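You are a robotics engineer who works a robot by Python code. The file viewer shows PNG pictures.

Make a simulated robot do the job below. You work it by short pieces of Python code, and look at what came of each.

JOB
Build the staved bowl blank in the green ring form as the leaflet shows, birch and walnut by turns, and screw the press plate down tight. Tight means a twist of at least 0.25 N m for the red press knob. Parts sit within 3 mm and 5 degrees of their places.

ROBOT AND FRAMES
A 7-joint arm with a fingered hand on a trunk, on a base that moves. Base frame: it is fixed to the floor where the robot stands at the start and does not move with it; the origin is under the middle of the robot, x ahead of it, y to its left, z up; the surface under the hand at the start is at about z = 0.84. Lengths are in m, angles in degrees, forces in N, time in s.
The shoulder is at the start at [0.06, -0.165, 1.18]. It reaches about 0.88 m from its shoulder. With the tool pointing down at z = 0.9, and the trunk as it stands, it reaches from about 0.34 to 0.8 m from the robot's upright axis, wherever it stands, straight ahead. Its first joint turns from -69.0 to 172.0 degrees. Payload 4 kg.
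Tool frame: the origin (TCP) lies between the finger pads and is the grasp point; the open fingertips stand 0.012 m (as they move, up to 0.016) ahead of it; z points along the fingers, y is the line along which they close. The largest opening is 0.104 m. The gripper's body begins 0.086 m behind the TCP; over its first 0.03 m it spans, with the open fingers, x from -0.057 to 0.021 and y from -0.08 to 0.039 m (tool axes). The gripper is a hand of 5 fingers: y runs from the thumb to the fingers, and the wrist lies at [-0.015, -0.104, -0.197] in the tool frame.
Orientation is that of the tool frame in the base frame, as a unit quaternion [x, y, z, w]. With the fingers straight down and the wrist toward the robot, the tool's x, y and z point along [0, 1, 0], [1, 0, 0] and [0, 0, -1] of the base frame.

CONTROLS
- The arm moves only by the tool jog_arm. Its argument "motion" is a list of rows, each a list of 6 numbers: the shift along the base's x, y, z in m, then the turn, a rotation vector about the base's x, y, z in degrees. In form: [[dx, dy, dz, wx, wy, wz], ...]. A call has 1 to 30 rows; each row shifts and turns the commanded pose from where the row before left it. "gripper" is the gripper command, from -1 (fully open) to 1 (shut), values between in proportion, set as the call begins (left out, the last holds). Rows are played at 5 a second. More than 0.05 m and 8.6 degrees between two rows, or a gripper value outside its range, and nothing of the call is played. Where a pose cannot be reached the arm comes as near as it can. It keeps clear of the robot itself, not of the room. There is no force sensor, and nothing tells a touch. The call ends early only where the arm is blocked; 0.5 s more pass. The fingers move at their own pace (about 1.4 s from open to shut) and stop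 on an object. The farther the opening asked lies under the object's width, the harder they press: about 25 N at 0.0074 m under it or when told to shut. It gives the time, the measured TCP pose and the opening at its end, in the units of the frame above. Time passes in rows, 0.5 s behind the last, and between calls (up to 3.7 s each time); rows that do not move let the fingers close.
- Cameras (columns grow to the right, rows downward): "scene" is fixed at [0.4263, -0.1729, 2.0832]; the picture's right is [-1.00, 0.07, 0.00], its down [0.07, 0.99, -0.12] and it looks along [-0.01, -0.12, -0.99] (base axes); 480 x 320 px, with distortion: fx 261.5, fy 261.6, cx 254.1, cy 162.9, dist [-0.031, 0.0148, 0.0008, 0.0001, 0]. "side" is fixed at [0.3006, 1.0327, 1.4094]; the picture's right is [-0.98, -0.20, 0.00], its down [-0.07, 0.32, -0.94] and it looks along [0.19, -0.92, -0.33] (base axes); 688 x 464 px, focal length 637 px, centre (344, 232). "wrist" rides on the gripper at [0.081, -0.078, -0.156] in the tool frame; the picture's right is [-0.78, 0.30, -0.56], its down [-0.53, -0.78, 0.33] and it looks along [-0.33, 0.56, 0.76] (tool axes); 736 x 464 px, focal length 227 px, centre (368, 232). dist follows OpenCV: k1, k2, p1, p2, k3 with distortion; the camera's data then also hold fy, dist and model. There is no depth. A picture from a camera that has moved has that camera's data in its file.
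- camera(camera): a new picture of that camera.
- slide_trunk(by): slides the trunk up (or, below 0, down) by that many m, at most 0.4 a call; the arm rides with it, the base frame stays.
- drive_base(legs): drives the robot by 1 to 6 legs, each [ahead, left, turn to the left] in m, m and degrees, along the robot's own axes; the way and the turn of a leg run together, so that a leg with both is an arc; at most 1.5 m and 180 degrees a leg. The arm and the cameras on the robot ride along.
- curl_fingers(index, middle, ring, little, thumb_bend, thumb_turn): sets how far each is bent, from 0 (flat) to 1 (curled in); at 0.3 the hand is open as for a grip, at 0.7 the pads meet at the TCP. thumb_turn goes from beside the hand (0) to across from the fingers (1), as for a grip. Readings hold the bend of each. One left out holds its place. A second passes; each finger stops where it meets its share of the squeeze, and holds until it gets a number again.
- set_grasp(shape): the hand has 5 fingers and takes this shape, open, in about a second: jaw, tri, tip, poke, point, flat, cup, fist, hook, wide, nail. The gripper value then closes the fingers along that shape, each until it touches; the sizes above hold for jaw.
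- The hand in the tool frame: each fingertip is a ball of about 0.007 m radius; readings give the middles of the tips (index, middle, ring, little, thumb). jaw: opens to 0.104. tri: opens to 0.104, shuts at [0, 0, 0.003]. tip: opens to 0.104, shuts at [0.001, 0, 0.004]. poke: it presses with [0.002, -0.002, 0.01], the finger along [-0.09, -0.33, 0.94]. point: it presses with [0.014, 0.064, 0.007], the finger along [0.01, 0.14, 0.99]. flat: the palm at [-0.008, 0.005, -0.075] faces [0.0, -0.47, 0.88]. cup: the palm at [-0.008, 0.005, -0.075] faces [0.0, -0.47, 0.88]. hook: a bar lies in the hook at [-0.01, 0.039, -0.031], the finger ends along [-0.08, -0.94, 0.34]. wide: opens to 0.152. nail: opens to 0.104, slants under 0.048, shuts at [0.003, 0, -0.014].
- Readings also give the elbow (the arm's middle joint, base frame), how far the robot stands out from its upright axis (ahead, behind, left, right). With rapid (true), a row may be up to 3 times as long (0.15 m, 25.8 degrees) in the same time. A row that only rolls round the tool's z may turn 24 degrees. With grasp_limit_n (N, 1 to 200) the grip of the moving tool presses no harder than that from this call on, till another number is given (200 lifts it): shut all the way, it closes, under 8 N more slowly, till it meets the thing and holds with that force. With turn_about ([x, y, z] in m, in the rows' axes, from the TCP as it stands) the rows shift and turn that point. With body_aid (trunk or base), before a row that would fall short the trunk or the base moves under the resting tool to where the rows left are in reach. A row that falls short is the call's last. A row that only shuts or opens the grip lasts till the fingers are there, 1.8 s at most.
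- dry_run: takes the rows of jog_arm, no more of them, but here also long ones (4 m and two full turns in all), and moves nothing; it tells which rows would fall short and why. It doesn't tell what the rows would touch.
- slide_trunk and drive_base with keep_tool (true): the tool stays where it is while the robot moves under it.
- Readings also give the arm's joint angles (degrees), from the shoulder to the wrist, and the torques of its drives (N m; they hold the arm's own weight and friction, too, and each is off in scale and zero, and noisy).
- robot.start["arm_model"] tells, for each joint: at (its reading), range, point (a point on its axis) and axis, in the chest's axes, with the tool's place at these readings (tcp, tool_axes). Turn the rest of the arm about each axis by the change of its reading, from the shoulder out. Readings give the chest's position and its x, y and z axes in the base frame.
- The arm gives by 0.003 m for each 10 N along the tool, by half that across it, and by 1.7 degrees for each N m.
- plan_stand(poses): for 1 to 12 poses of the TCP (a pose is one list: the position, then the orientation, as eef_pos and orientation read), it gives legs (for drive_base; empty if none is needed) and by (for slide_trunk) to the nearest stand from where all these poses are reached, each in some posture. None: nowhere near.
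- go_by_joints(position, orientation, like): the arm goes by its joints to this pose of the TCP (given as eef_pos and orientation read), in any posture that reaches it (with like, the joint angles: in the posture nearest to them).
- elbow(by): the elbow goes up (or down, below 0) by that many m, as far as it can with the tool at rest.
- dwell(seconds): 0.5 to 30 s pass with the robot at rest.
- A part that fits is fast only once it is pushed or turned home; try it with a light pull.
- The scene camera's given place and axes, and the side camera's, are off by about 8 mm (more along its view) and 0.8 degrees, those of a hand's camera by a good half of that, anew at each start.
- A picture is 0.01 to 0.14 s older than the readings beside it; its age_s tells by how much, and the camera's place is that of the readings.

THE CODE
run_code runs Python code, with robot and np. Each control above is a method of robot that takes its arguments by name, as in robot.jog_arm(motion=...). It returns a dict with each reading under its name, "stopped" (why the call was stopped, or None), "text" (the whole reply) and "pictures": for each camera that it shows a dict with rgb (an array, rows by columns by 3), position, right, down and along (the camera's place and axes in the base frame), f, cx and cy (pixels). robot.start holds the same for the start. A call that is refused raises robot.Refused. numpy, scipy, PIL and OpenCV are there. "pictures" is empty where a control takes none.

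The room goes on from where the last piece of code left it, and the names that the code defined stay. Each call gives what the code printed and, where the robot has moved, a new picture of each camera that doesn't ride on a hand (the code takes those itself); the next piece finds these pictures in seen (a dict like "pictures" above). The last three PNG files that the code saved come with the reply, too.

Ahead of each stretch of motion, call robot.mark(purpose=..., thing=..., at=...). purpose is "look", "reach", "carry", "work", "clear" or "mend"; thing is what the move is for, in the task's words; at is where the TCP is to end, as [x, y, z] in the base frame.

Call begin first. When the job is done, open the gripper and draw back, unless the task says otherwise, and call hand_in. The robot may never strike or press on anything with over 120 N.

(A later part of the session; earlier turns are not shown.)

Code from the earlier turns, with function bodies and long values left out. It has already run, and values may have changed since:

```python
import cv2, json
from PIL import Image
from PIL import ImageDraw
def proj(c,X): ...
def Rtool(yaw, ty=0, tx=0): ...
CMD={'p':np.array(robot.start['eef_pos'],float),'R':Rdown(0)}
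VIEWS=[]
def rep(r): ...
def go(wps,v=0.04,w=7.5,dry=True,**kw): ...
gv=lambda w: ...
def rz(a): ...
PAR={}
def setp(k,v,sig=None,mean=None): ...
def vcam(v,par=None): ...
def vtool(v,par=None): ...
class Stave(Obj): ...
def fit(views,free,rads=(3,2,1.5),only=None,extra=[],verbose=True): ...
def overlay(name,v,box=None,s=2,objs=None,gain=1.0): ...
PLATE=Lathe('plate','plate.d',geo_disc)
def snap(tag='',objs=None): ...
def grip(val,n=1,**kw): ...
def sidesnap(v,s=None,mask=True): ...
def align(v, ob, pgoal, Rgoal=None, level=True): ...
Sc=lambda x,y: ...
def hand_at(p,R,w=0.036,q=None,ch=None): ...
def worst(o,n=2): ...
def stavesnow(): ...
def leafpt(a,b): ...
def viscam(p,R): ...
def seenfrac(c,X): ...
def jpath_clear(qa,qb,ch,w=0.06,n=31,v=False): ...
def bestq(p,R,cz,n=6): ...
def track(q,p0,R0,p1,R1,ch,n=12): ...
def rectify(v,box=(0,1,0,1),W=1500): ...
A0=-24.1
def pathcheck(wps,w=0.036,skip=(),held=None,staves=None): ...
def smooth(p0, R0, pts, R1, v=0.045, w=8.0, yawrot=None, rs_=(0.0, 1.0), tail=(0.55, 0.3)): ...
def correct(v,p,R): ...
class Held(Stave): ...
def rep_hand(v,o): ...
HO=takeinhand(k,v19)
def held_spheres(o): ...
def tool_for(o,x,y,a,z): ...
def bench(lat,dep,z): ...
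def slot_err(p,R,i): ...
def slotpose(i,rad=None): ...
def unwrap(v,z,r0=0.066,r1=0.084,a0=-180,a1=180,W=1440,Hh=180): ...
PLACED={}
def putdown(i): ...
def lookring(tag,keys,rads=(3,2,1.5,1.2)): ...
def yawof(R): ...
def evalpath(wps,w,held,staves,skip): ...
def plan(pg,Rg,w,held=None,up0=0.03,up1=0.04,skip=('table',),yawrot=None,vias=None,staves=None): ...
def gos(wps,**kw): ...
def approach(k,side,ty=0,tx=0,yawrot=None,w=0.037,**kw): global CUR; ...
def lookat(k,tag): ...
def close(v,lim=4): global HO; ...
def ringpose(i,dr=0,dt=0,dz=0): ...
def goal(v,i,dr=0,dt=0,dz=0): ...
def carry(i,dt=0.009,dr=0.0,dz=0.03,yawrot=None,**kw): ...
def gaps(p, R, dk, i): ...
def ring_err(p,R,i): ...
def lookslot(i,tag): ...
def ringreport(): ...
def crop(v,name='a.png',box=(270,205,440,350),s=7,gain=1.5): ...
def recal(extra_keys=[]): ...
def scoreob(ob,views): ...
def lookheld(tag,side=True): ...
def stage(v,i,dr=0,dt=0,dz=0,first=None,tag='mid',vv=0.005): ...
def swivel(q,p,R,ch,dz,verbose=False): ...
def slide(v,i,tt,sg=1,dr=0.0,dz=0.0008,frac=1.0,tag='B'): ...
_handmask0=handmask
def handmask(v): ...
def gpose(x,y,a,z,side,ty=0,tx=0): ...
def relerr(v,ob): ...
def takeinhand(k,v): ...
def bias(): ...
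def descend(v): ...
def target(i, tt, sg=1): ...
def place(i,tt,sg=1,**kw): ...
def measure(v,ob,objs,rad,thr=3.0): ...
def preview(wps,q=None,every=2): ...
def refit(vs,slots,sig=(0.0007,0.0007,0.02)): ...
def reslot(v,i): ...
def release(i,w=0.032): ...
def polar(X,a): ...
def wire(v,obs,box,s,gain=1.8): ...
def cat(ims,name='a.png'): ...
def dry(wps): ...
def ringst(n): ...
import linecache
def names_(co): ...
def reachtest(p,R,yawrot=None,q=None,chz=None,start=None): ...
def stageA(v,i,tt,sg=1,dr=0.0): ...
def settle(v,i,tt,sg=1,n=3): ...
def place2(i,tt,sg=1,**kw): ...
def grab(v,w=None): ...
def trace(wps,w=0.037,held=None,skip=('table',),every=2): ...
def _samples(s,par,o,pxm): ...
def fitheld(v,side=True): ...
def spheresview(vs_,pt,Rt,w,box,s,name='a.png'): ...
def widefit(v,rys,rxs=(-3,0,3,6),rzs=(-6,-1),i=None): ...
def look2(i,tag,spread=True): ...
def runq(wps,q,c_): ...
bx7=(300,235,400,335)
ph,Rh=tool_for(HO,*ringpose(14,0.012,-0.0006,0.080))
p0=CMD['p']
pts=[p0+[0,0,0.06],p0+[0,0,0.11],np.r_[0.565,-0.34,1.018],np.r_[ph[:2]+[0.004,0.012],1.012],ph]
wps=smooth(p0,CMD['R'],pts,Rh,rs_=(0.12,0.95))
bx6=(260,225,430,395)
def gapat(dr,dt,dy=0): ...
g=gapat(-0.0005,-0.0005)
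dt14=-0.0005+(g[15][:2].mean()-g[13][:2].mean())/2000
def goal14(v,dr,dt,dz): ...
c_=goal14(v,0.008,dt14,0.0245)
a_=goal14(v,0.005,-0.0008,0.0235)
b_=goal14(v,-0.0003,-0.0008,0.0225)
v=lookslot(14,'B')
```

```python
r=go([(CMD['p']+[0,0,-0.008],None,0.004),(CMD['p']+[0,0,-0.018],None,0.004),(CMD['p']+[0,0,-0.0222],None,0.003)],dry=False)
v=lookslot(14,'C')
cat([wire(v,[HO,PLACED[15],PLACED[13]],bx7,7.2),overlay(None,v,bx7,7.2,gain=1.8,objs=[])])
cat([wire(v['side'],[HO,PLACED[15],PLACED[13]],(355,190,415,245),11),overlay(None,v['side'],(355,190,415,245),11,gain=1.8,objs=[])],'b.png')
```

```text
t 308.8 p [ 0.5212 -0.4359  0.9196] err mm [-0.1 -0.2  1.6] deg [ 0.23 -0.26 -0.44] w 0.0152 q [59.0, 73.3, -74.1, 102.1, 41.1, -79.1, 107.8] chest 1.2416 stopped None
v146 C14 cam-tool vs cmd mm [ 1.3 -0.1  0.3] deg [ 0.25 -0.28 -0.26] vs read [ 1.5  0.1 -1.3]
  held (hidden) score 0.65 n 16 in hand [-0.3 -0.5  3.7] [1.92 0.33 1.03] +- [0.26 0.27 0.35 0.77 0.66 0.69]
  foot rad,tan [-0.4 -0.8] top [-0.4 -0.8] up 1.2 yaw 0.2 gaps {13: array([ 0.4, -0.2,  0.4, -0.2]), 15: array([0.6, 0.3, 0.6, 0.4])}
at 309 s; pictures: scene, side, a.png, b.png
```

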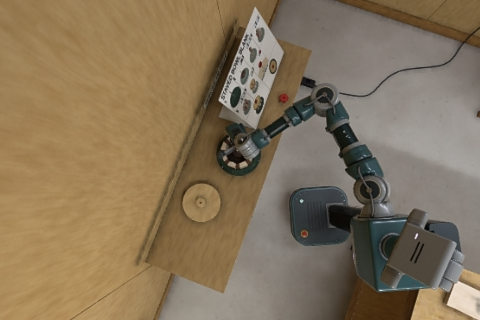

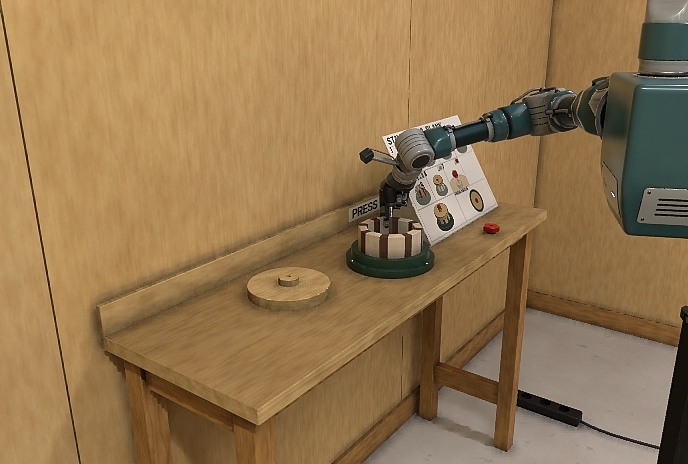

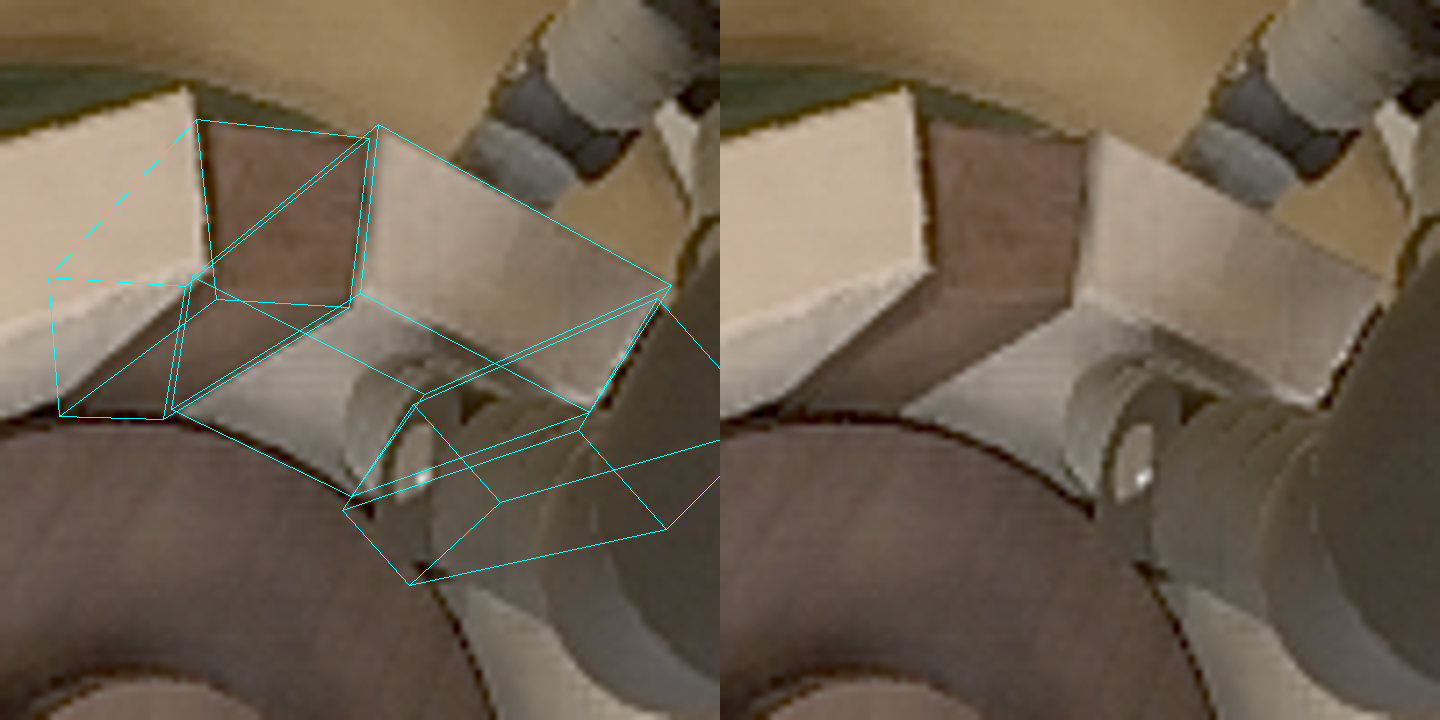

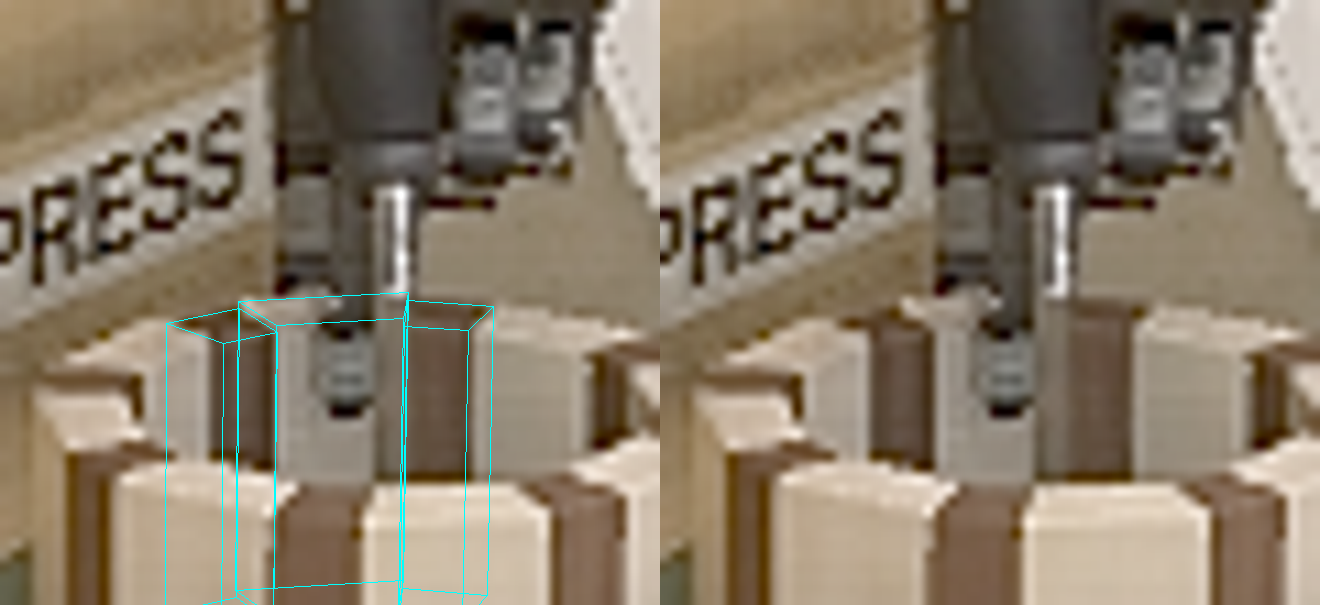

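```python
v=release(14);ringreport()
overlay('a.png',v,(230,205,470,420),5,gain=1.5)
print(np.round(PAR['plate'],4),np.round(PAR['plate.d']*1000,1),PLATE.mode,PLATE.key,PLATE.dk)
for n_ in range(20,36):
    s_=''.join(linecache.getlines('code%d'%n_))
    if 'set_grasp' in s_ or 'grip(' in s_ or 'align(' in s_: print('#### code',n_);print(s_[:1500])
```

```text
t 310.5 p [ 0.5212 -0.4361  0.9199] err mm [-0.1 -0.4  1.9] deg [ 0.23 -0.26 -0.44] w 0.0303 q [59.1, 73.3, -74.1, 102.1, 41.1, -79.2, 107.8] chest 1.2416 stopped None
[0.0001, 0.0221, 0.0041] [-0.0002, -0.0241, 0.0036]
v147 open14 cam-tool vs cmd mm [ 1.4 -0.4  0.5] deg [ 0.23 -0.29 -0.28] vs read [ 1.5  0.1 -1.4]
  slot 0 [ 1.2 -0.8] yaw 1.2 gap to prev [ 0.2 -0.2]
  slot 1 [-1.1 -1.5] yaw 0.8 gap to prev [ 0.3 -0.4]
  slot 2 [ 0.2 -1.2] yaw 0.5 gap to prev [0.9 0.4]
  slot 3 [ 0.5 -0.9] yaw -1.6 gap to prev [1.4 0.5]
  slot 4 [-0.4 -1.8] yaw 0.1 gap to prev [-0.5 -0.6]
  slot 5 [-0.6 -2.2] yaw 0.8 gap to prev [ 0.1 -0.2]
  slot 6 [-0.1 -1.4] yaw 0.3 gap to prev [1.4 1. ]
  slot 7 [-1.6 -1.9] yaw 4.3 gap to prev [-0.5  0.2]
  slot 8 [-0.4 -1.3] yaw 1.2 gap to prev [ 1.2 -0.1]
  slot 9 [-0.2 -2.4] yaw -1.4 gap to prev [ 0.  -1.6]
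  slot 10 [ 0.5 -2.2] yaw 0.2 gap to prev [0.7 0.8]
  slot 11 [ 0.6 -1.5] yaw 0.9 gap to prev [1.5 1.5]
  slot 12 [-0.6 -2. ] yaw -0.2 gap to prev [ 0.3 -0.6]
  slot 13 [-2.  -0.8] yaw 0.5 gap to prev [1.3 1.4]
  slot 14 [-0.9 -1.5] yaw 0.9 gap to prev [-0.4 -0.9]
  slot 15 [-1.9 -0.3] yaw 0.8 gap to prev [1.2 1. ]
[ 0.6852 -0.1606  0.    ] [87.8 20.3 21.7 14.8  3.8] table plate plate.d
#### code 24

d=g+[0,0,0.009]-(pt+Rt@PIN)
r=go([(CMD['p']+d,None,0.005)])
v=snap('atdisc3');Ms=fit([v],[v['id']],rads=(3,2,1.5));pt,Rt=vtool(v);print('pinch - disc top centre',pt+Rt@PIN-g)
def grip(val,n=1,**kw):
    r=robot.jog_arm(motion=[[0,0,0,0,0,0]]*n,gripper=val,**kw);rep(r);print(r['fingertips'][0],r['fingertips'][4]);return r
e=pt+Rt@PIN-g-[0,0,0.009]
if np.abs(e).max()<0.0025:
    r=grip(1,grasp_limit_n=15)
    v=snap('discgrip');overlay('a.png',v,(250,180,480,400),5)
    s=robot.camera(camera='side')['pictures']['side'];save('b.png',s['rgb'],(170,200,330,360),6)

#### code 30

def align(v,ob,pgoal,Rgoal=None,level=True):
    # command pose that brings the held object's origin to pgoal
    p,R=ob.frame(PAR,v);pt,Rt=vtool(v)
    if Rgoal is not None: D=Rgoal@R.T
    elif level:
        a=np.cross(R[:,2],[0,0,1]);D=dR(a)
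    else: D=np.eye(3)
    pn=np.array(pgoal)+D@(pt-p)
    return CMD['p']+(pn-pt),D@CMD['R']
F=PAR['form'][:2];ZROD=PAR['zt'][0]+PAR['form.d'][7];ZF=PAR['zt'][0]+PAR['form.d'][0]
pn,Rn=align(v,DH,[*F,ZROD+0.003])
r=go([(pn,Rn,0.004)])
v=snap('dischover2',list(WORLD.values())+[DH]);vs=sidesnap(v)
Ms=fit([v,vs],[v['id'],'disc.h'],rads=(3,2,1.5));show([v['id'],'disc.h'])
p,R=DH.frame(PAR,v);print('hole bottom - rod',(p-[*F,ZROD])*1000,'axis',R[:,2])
at 310 s; pictures: scene, side, a.png
```

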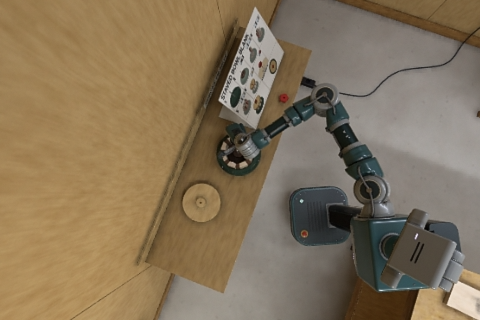

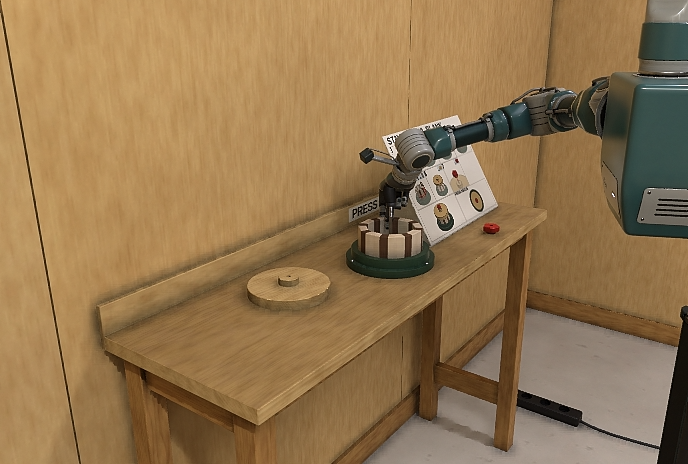

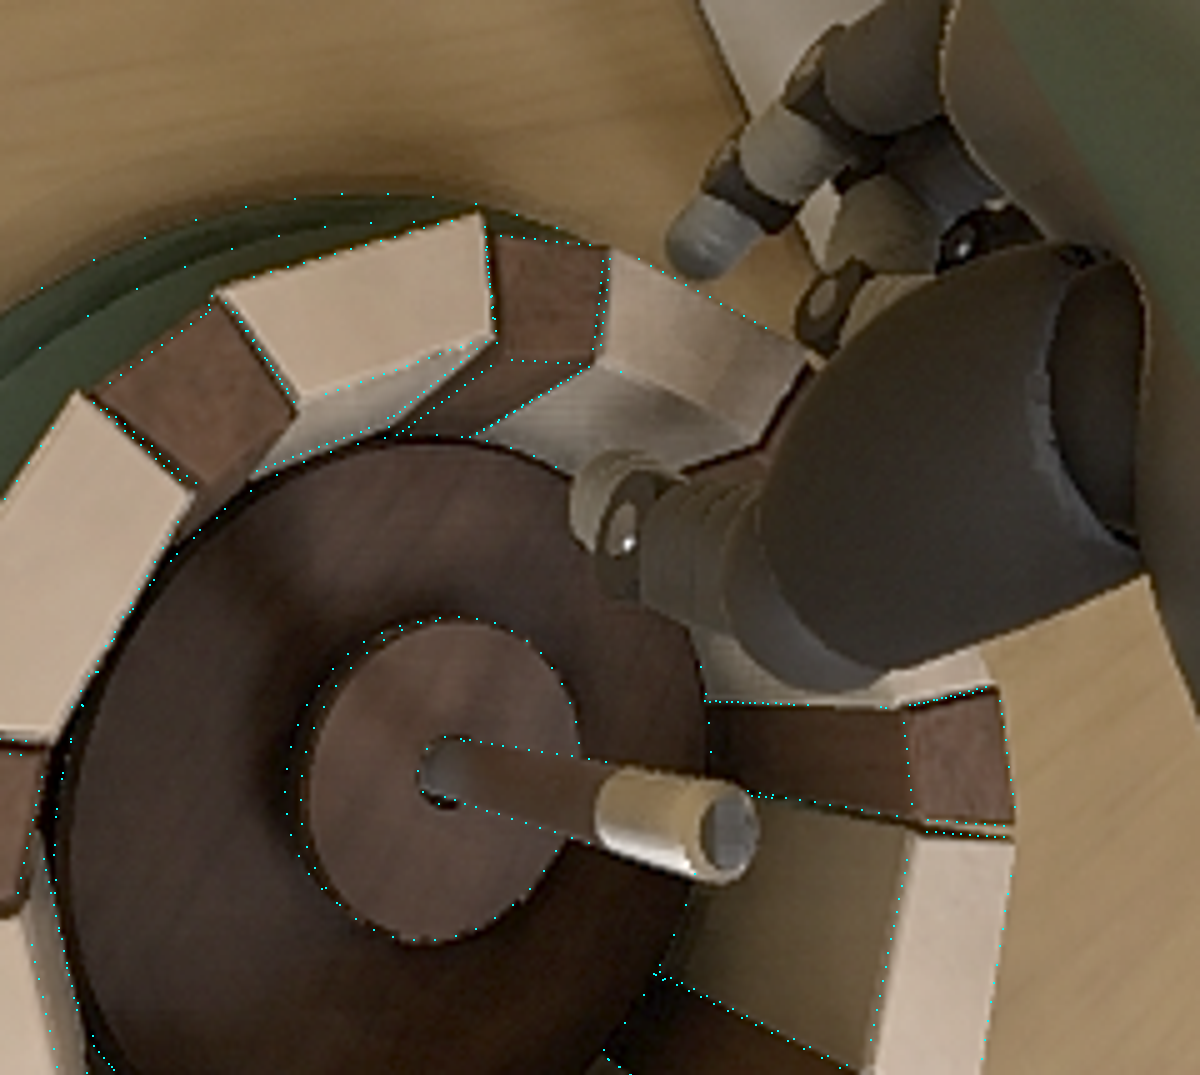

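```python
robot.mark(purpose='clear',thing='birch stave',at=(CMD['p']+[0,0,0.095]).tolist())
r=go([(CMD['p']+[0,0,0.02],None,0.012),(CMD['p']+[0,0,0.075],None,0.03),(CMD['p']+[0,0,0.095],None,0.02)])
v=snap('ringtop');fit([v],[v['id']],rads=(4,2.5,1.5))
vs_=sidesnap(v)
overlay('a.png',v,(215,260,405,450),6,gain=1.5,objs=[]);overlay('b.png',vs_,(340,200,440,280),11,gain=1.3,objs=[])
```

```text
t 312.0 p [ 0.5205 -0.4374  1.014 ] err mm [-0.8 -1.7  1. ] deg [ 0.27  0.09 -0.31] w 0.0303 q [70.0, 76.2, -71.5, 105.9, 48.7, -89.2, 100.5] chest 1.2398 stopped None
v148 ringtop cam-tool vs cmd mm [ 0.6 -0.7  0.9] deg [ 0.31  0.12 -0.37] vs read [ 1.4  1.  -0.1]
n 904 med 0.228
at 312 s; pictures: scene, side, a.png, b.png
```

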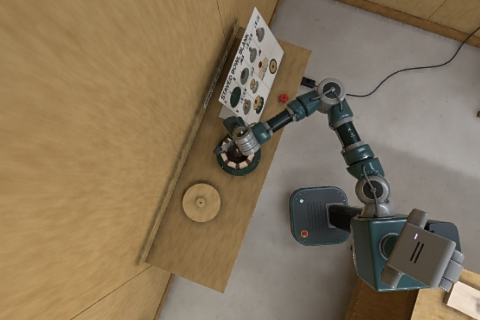

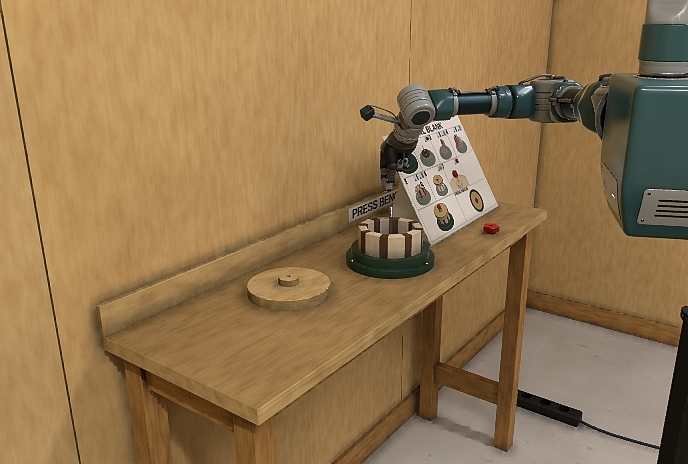

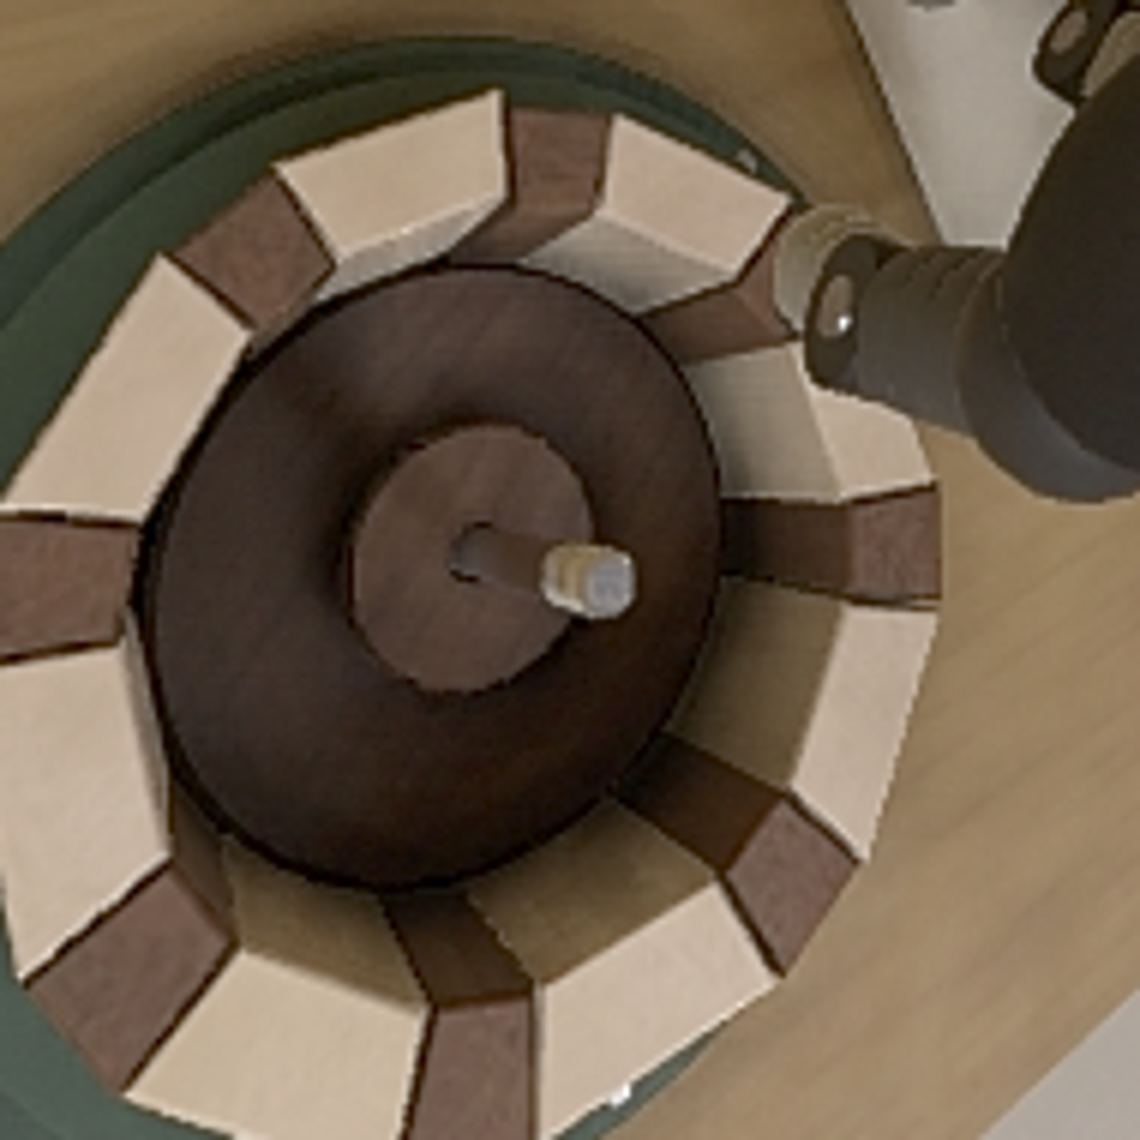

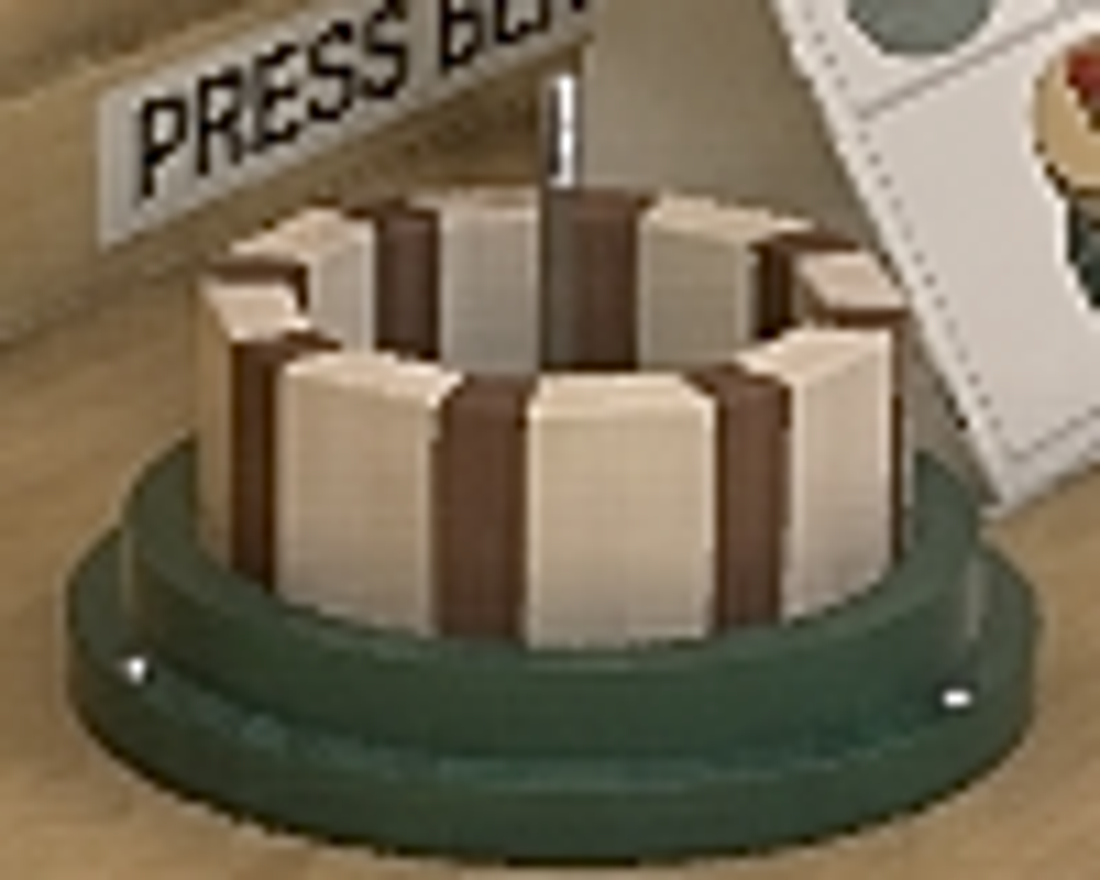

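```python
v=VIEWS[-1];c=vcam(v);zt_=PAR['zt'][0]+PAR['form.d'][0]+PAR['H'][0];F=PAR['form'][:2]
def rectop(v,z,half=0.112,N=1120):
    c=vcam(v);g=(np.arange(N)+0.5)/N*2*half-half;X,Y=np.meshgrid(g,-g);Q=rz(np.radians(A0))
    P_=np.c_[X.ravel(),Y.ravel(),np.zeros(N*N)]@Q.T+[*F,z];u=proj(c,P_).reshape(N,N,2).astype(np.float32)-0.5
    return Image.fromarray(cv2.remap((255*(v['rgb']/255.)**(1/1.5)).astype(np.uint8),u[...,0],u[...,1],cv2.INTER_CUBIC)),N/(2*half),N
im,s_,N=rectop(v,zt_,half=0.082,N=1230);d=ImageDraw.Draw(im)
for i in range(16):
    x,y,a,z=ringpose(i,-0.00045,-0.0015);V=Stave('x','B.d' if i%2==0 else 'W.d').verts(PAR)[4:]@rz(a).T+[x-F[0],y-F[1],0];V=V@rz(np.radians(A0))
    P_=[(N/2+p[0]*s_,N/2-p[1]*s_) for p in V];d.line(P_+[P_[0]],fill=(0,255,255));d.text(tuple(np.mean(P_,0)),str(i),fill=(255,0,0))
im.save('a.png')
im2,s2,N2=rectop(v,PAR['zt'][0]+PAR['form.d'][2]+0.001);d=ImageDraw.Draw(im2);d.line([(0,N2/2),(N2,N2/2)],fill=(0,255,255));d.line([(N2/2,0),(N2/2,N2)],fill=(0,255,255));im2.save('b.png')
```

```text
at 312 s; pictures: a.png, b.png
```

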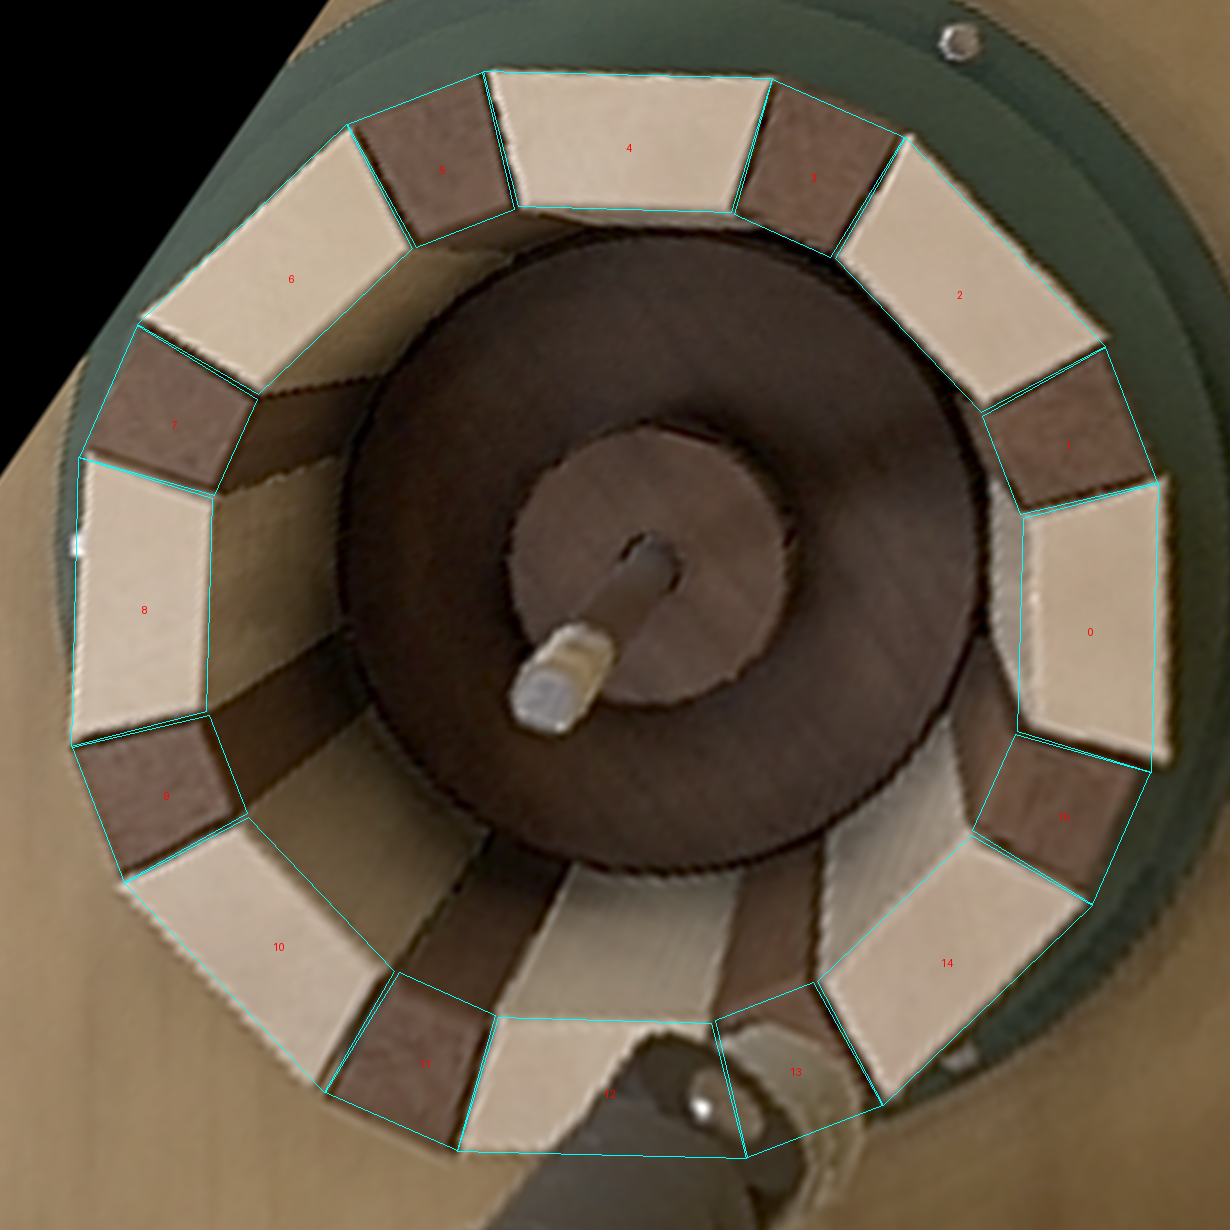

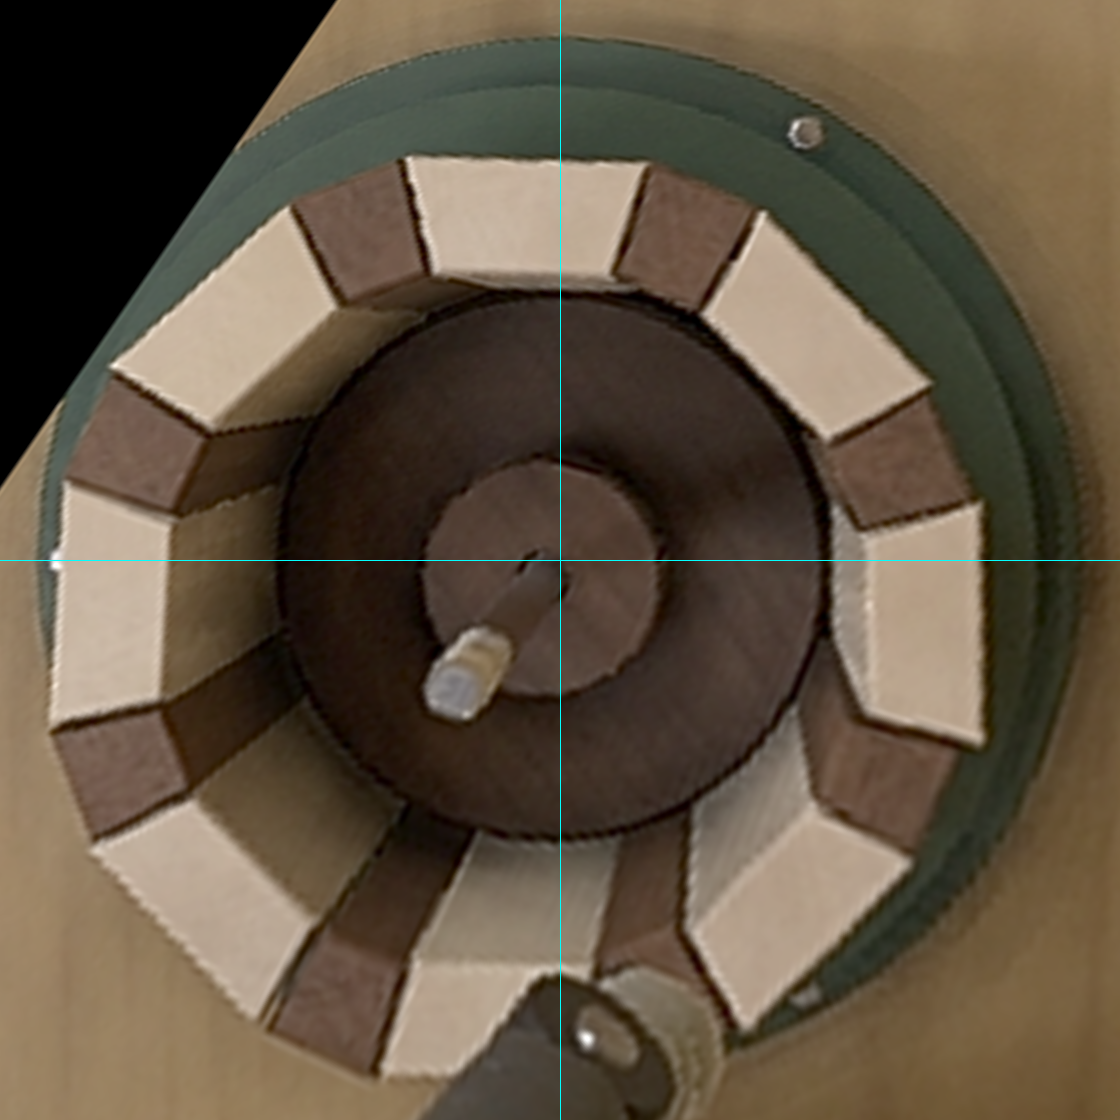

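```python
pd=PAR['plate.d'];ZT=PAR['zt'][0];g=np.r_[PAR['plate'][:2],ZT+pd[1]+0.0105]
Rp=Rtool(-20);robot.mark(purpose='reach',thing='press plate',at=g.tolist())
r=robot.set_grasp(shape='tri');rep(r);print(np.round(np.array(r['fingertips']),4))
pg=g+[0,0,0.035];p0=CMD['p']
wps=smooth(p0,CMD['R'],[np.r_[0.60,-0.31,1.012],np.r_[pg[:2]+[-0.01,-0.017],0.96],pg],Rp,rs_=(0,0.85))
q=trace(wps,0.07,every=2)
r=gos(wps,gripper=gv(0.066));print(np.round(np.array(r['fingertips']),4))
v=snap('hoverplate');overlay('a.png',v,None,1.6,gain=1.3)
```

```text
t 312.9 p [ 0.5206 -0.4374  1.0137] err mm [-0.7 -1.7  0.7] deg [ 0.27  0.09 -0.42] w 0.0972 q [70.0, 76.1, -71.5, 105.9, 48.7, -89.2, 100.5] chest 1.2399 stopped None
[[ 0.0082  0.0579  0.0033]
 [-0.0094  0.0553  0.0047]
 [-0.0252 -0.0073 -0.0565]
 [-0.0362 -0.0083 -0.0623]
 [-0.0001 -0.0598  0.0021]]
   [ 0.533 -0.417  1.013] -65 [ 70.  73. -72. 105.  48. -88.  98.] True [('rod', 28), ('leaflet', 62), ('B5', 77)]
   [ 0.578 -0.344  1.011] -51 [ 72.  63. -73. 102.  46. -88.  90.] True [('W3', 74), ('B2', 74), ('rod', 75)]
   [ 0.622 -0.272  0.996] -38 [ 73.  53. -75.  96.  45. -84.  82.] True [('W3', 98), ('B2', 99), ('B3', 106)]
   [ 0.662 -0.202  0.966] -24 [ 73.  42. -78.  87.  43. -76.  72.] True [('plate', 87), ('wall', 110), ('board', 111)]
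   [ 0.683 -0.164  0.918] -20 [ 70.  35. -80.  79.  40. -70.  71.] True [('plate', 35), ('board', 88), ('wall', 106)]
   [ 0.685 -0.161  0.906] -20 [ 69.  34. -80.  77.  39. -69.  71.] True [('plate', 25), ('board', 85), ('wall', 106)]
t 315.4 p [ 0.6861 -0.1617  0.9071] err mm [ 0.9 -1.1  1.6] deg [ 0.25  0.04 -0.2 ] w 0.0651 q [69.2, 34.3, -79.8, 78.0, 38.6, -69.8, 71.2] chest 1.2406 stopped None
[[ 0.0095  0.04    0.0037]
 [-0.0089  0.0401  0.0039]
 [-0.0252 -0.0073 -0.0565]
 [-0.0362 -0.0083 -0.0623]
 [ 0.0001 -0.0409  0.0038]]
v149 hoverplate cam-tool vs cmd mm [ 2.8 -0.7  0.3] deg [ 0.13  0.16 -0.29] vs read [ 2.   0.4 -1.3]
at 315 s; pictures: scene, side, a.png
```

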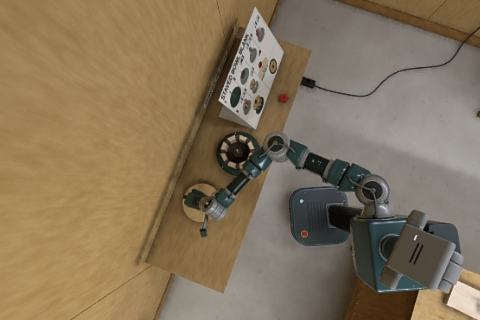

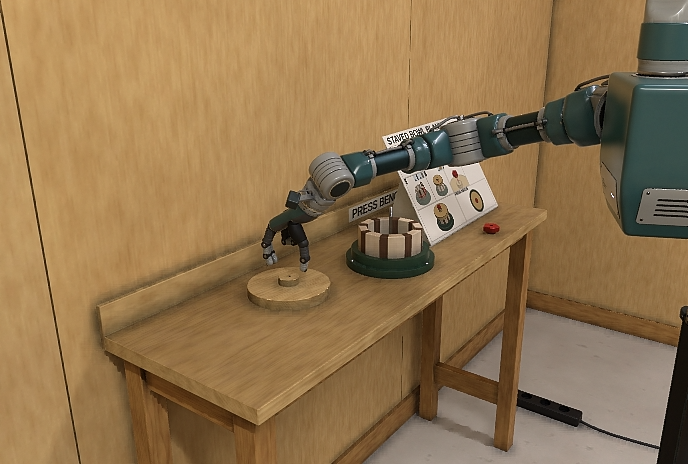

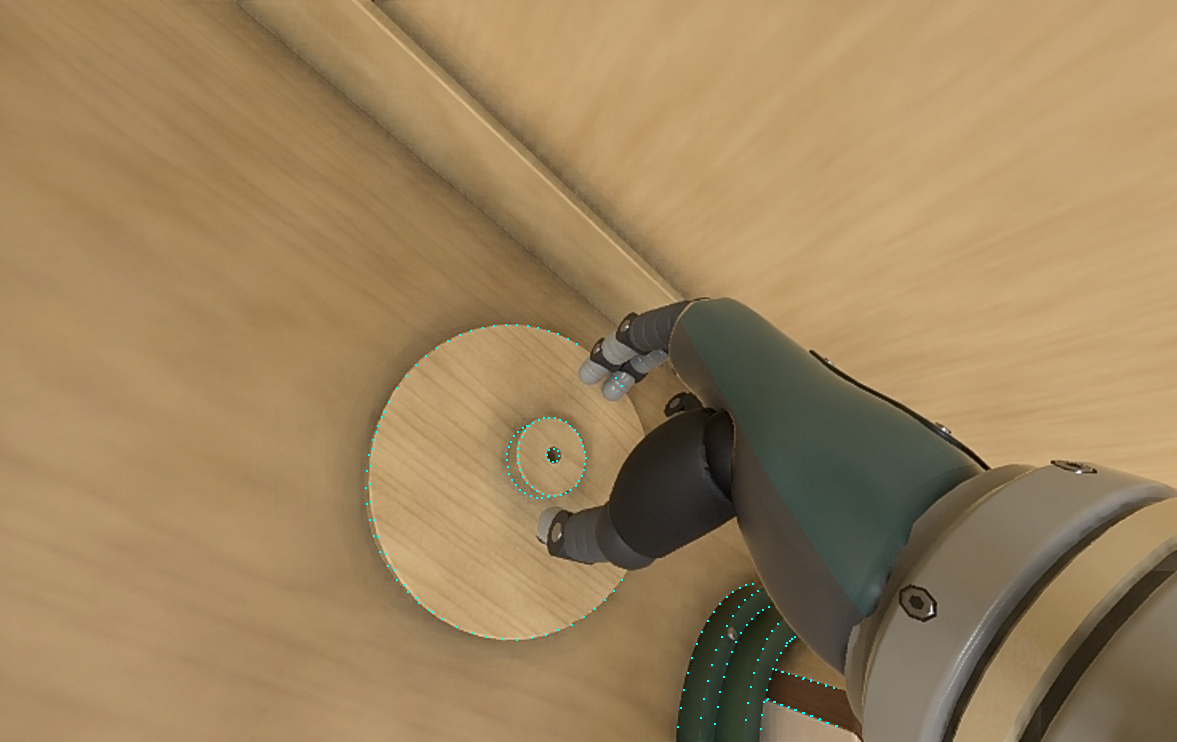

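```python
_handmask1=handmask
def handmask(v):
    m=_handmask0(v).copy();c=v['cam'];c2=dict(position=np.array([0.081,-0.078,-0.156]),R=None)
    Rc=np.array([[-0.78,0.30,-0.56],[-0.53,-0.78,0.33],[-0.33,0.56,0.76]])
    def pr(X): d=Rc@(np.array(X)-c2['position']);return (int(368+227*d[0]/d[2]),int(232+227*d[1]/d[2])),227/d[2]
    for i,kn in ((0,[0.006,0.04,-0.035]),(1,[-0.011,0.04,-0.035]),(4,[0.002,-0.045,-0.04])):
        t=np.array(v['tips'][i]);kn=np.array(kn);kn[1]=np.sign(kn[1])*max(abs(kn[1]),abs(t[1])+0.006)
        for s in np.linspace(0,1,12):
            u,k=pr(t*(1-s)+kn*s);cv2.circle(m,u,int((0.0085+0.005*s)*k+3),1,-1)
    return m
v['mask']=handmask(v)
setp('plate',PAR['plate'],[0.001,0.001,0.001]);fit([v],[v['id'],'plate'],rads=(3,2,1.5,1.2));print(PAR['plate'])
PINT=np.array([0.0003,-0.0005,0.0038])
def platec(): return np.r_[PAR['plate'][:2],ZT+PAR['plate.d'][1]]
pn,Rn=correct(v,platec()+[0,0,0.0112]-Rp@PINT,Rp)
r=go([(pn+[0,0,0.012],Rn,0.01),(pn+[0,0,0.003],Rn,0.005),(pn,Rn,0.003)],gripper=gv(0.058))
v=snap('atplate');fit([v],[v['id']],rads=(3,2,1.5,1.2));pt,Rt=vtool(v)
print('tips above face',np.round([(pt+Rt@v['tips'][i]-platec())*1000 for i in (0,1,4)],1),'boss in tool',np.round(Rt.T@(platec()-pt)*1000,1))
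a=overlay(None,v,(220,180,450,410),3.2,gain=1.3);vs_=sidesnap(v);b=overlay(None,vs_,(250,235,330,315),9,gain=1.3,objs=[]);cat([a,b])
```

```text
n 212 med 0.173
[ 0.6852 -0.1603  0.    ]
t 316.7 p [ 0.6821 -0.1607  0.8769] err mm [-0.8 -1.1  2.1] deg [ 0.25  0.21 -0.63] w 0.0576 q [66.4, 33.5, -80.2, 76.7, 36.0, -67.6, 72.8] chest 1.2406 stopped None
v150 atplate cam-tool vs cmd mm [-0.2 -0.3  0.6] deg [ 0.25  0.31 -0.57] vs read [ 0.6  0.8 -1.5]
n 154 med 0.192
tips above face [[ 35.2  -3.4  12.1]
 [ 28.9 -20.4  11.9]
 [-36.3  13.9  13.9]] boss in tool [-0.3  1.9 16.3]
at 317 s; pictures: scene, side, a.png
```

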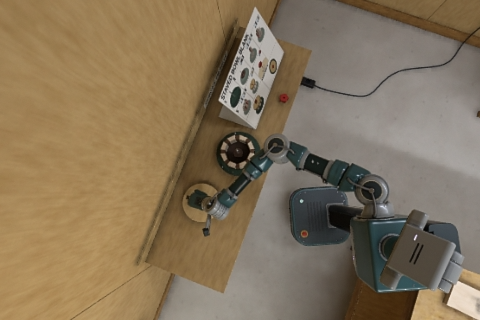

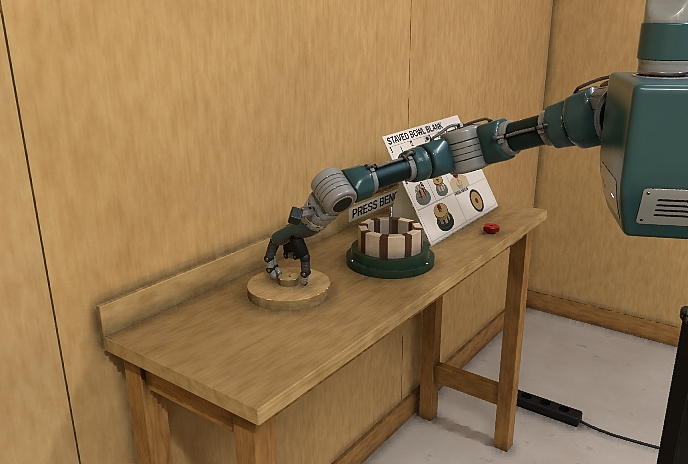

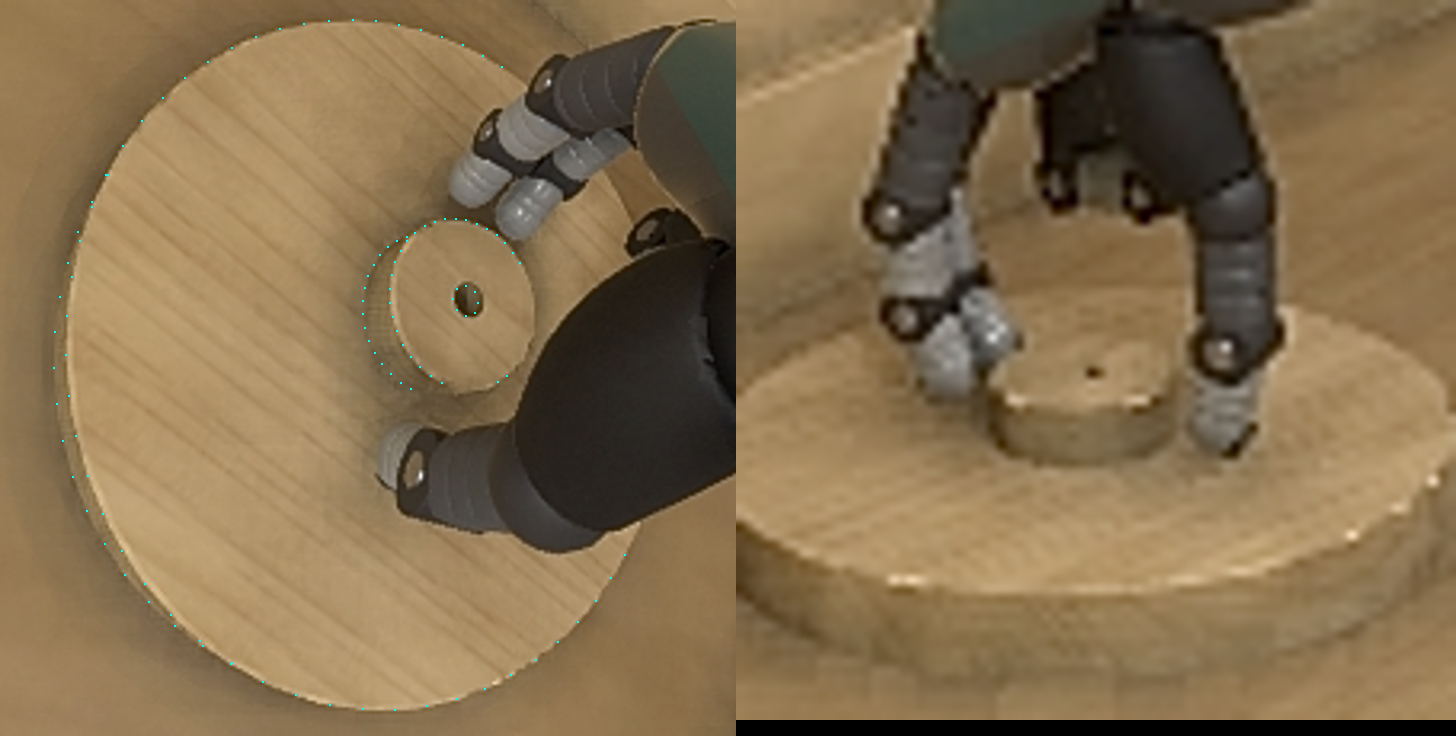

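```python
d_=platec()+[0,0,0.0106]-(pt+Rt@PINT);print(d_*1000)
r=go([(CMD['p']+d_,None,0.004)],dry=False)
v=snap('atplate2');fit([v],[v['id']],rads=(3,2,1.5,1.2));pt,Rt=vtool(v)
print('tips above face',np.round([(pt+Rt@v['tips'][i]-platec())*1000 for i in (0,1,4)],1),'boss in tool',np.round(Rt.T@(platec()-pt)*1000,1))
e=Rt.T@(platec()+[0,0,0.0106]-pt)-PINT
if np.abs(e).max()<0.002:
    r=grip(1,1,grasp_limit_n=20);print(np.round(np.array(r['fingertips']),4))
    vb=v;v=snap('plategrip');fit([v],[v['id']],rads=(3,2,1.5,1.2));pt,Rt=vtool(v)
    print('tips above face',np.round([(pt+Rt@v['tips'][i]-platec())*1000 for i in (0,1,4)],1),'boss in tool',np.round(Rt.T@(platec()-pt)*1000,1))
a=overlay(None,v,(220,180,450,410),3.2,gain=1.3);vs_=sidesnap(v);b=overlay(None,vs_,(250,235,330,315),9,gain=1.3,objs=[]);cat([a,b])
```

```text
[ 1.9748 -1.388  -1.8668]
t 317.2 p [ 0.6854 -0.1623  0.8746] err mm [ 0.5 -1.3  1.7] deg [ 0.35  0.28 -0.63] w 0.0576 q [66.3, 33.3, -80.2, 75.9, 36.1, -67.1, 72.5] chest 1.2406 stopped None
v151 atplate2 cam-tool vs cmd mm [ 1.  -0.3  0.6] deg [ 0.29  0.21 -0.63] vs read [ 0.5  1.1 -1.1]
n 155 med 0.173
tips above face [[ 36.5  -5.1  10.1]
 [ 30.2 -22.1   9.8]
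 [-35.   12.2  11.8]] boss in tool [ 0.8  0.  14.2]
t 318.5 p [ 0.6853 -0.1618  0.8745] err mm [ 0.4 -0.8  1.6] deg [ 0.25  0.21 -0.63] w 0.0368 q [66.2, 33.4, -80.2, 76.0, 36.1, -67.0, 72.5] chest 1.2406 stopped None
[0.0096, 0.025, 0.0036] [0.0012, -0.0268, 0.0026]
[[ 0.0096  0.025   0.0036]
 [-0.0089  0.0249  0.0039]
 [-0.025  -0.0073 -0.0566]
 [-0.0361 -0.0084 -0.0636]
 [ 0.0012 -0.0268  0.0026]]
v152 plategrip cam-tool vs cmd mm [0.8 0.3 0.4] deg [ 0.3   0.18 -0.58] vs read [ 0.4  1.1 -1.2]
n 135 med 0.188
tips above face [[ 26.9  -0.4  10.3]
 [ 20.4 -17.8  10. ]
 [-24.6   9.7  11.4]] boss in tool [ 0.6 -0.4 13.9]
at 319 s; pictures: scene, side, a.png
```

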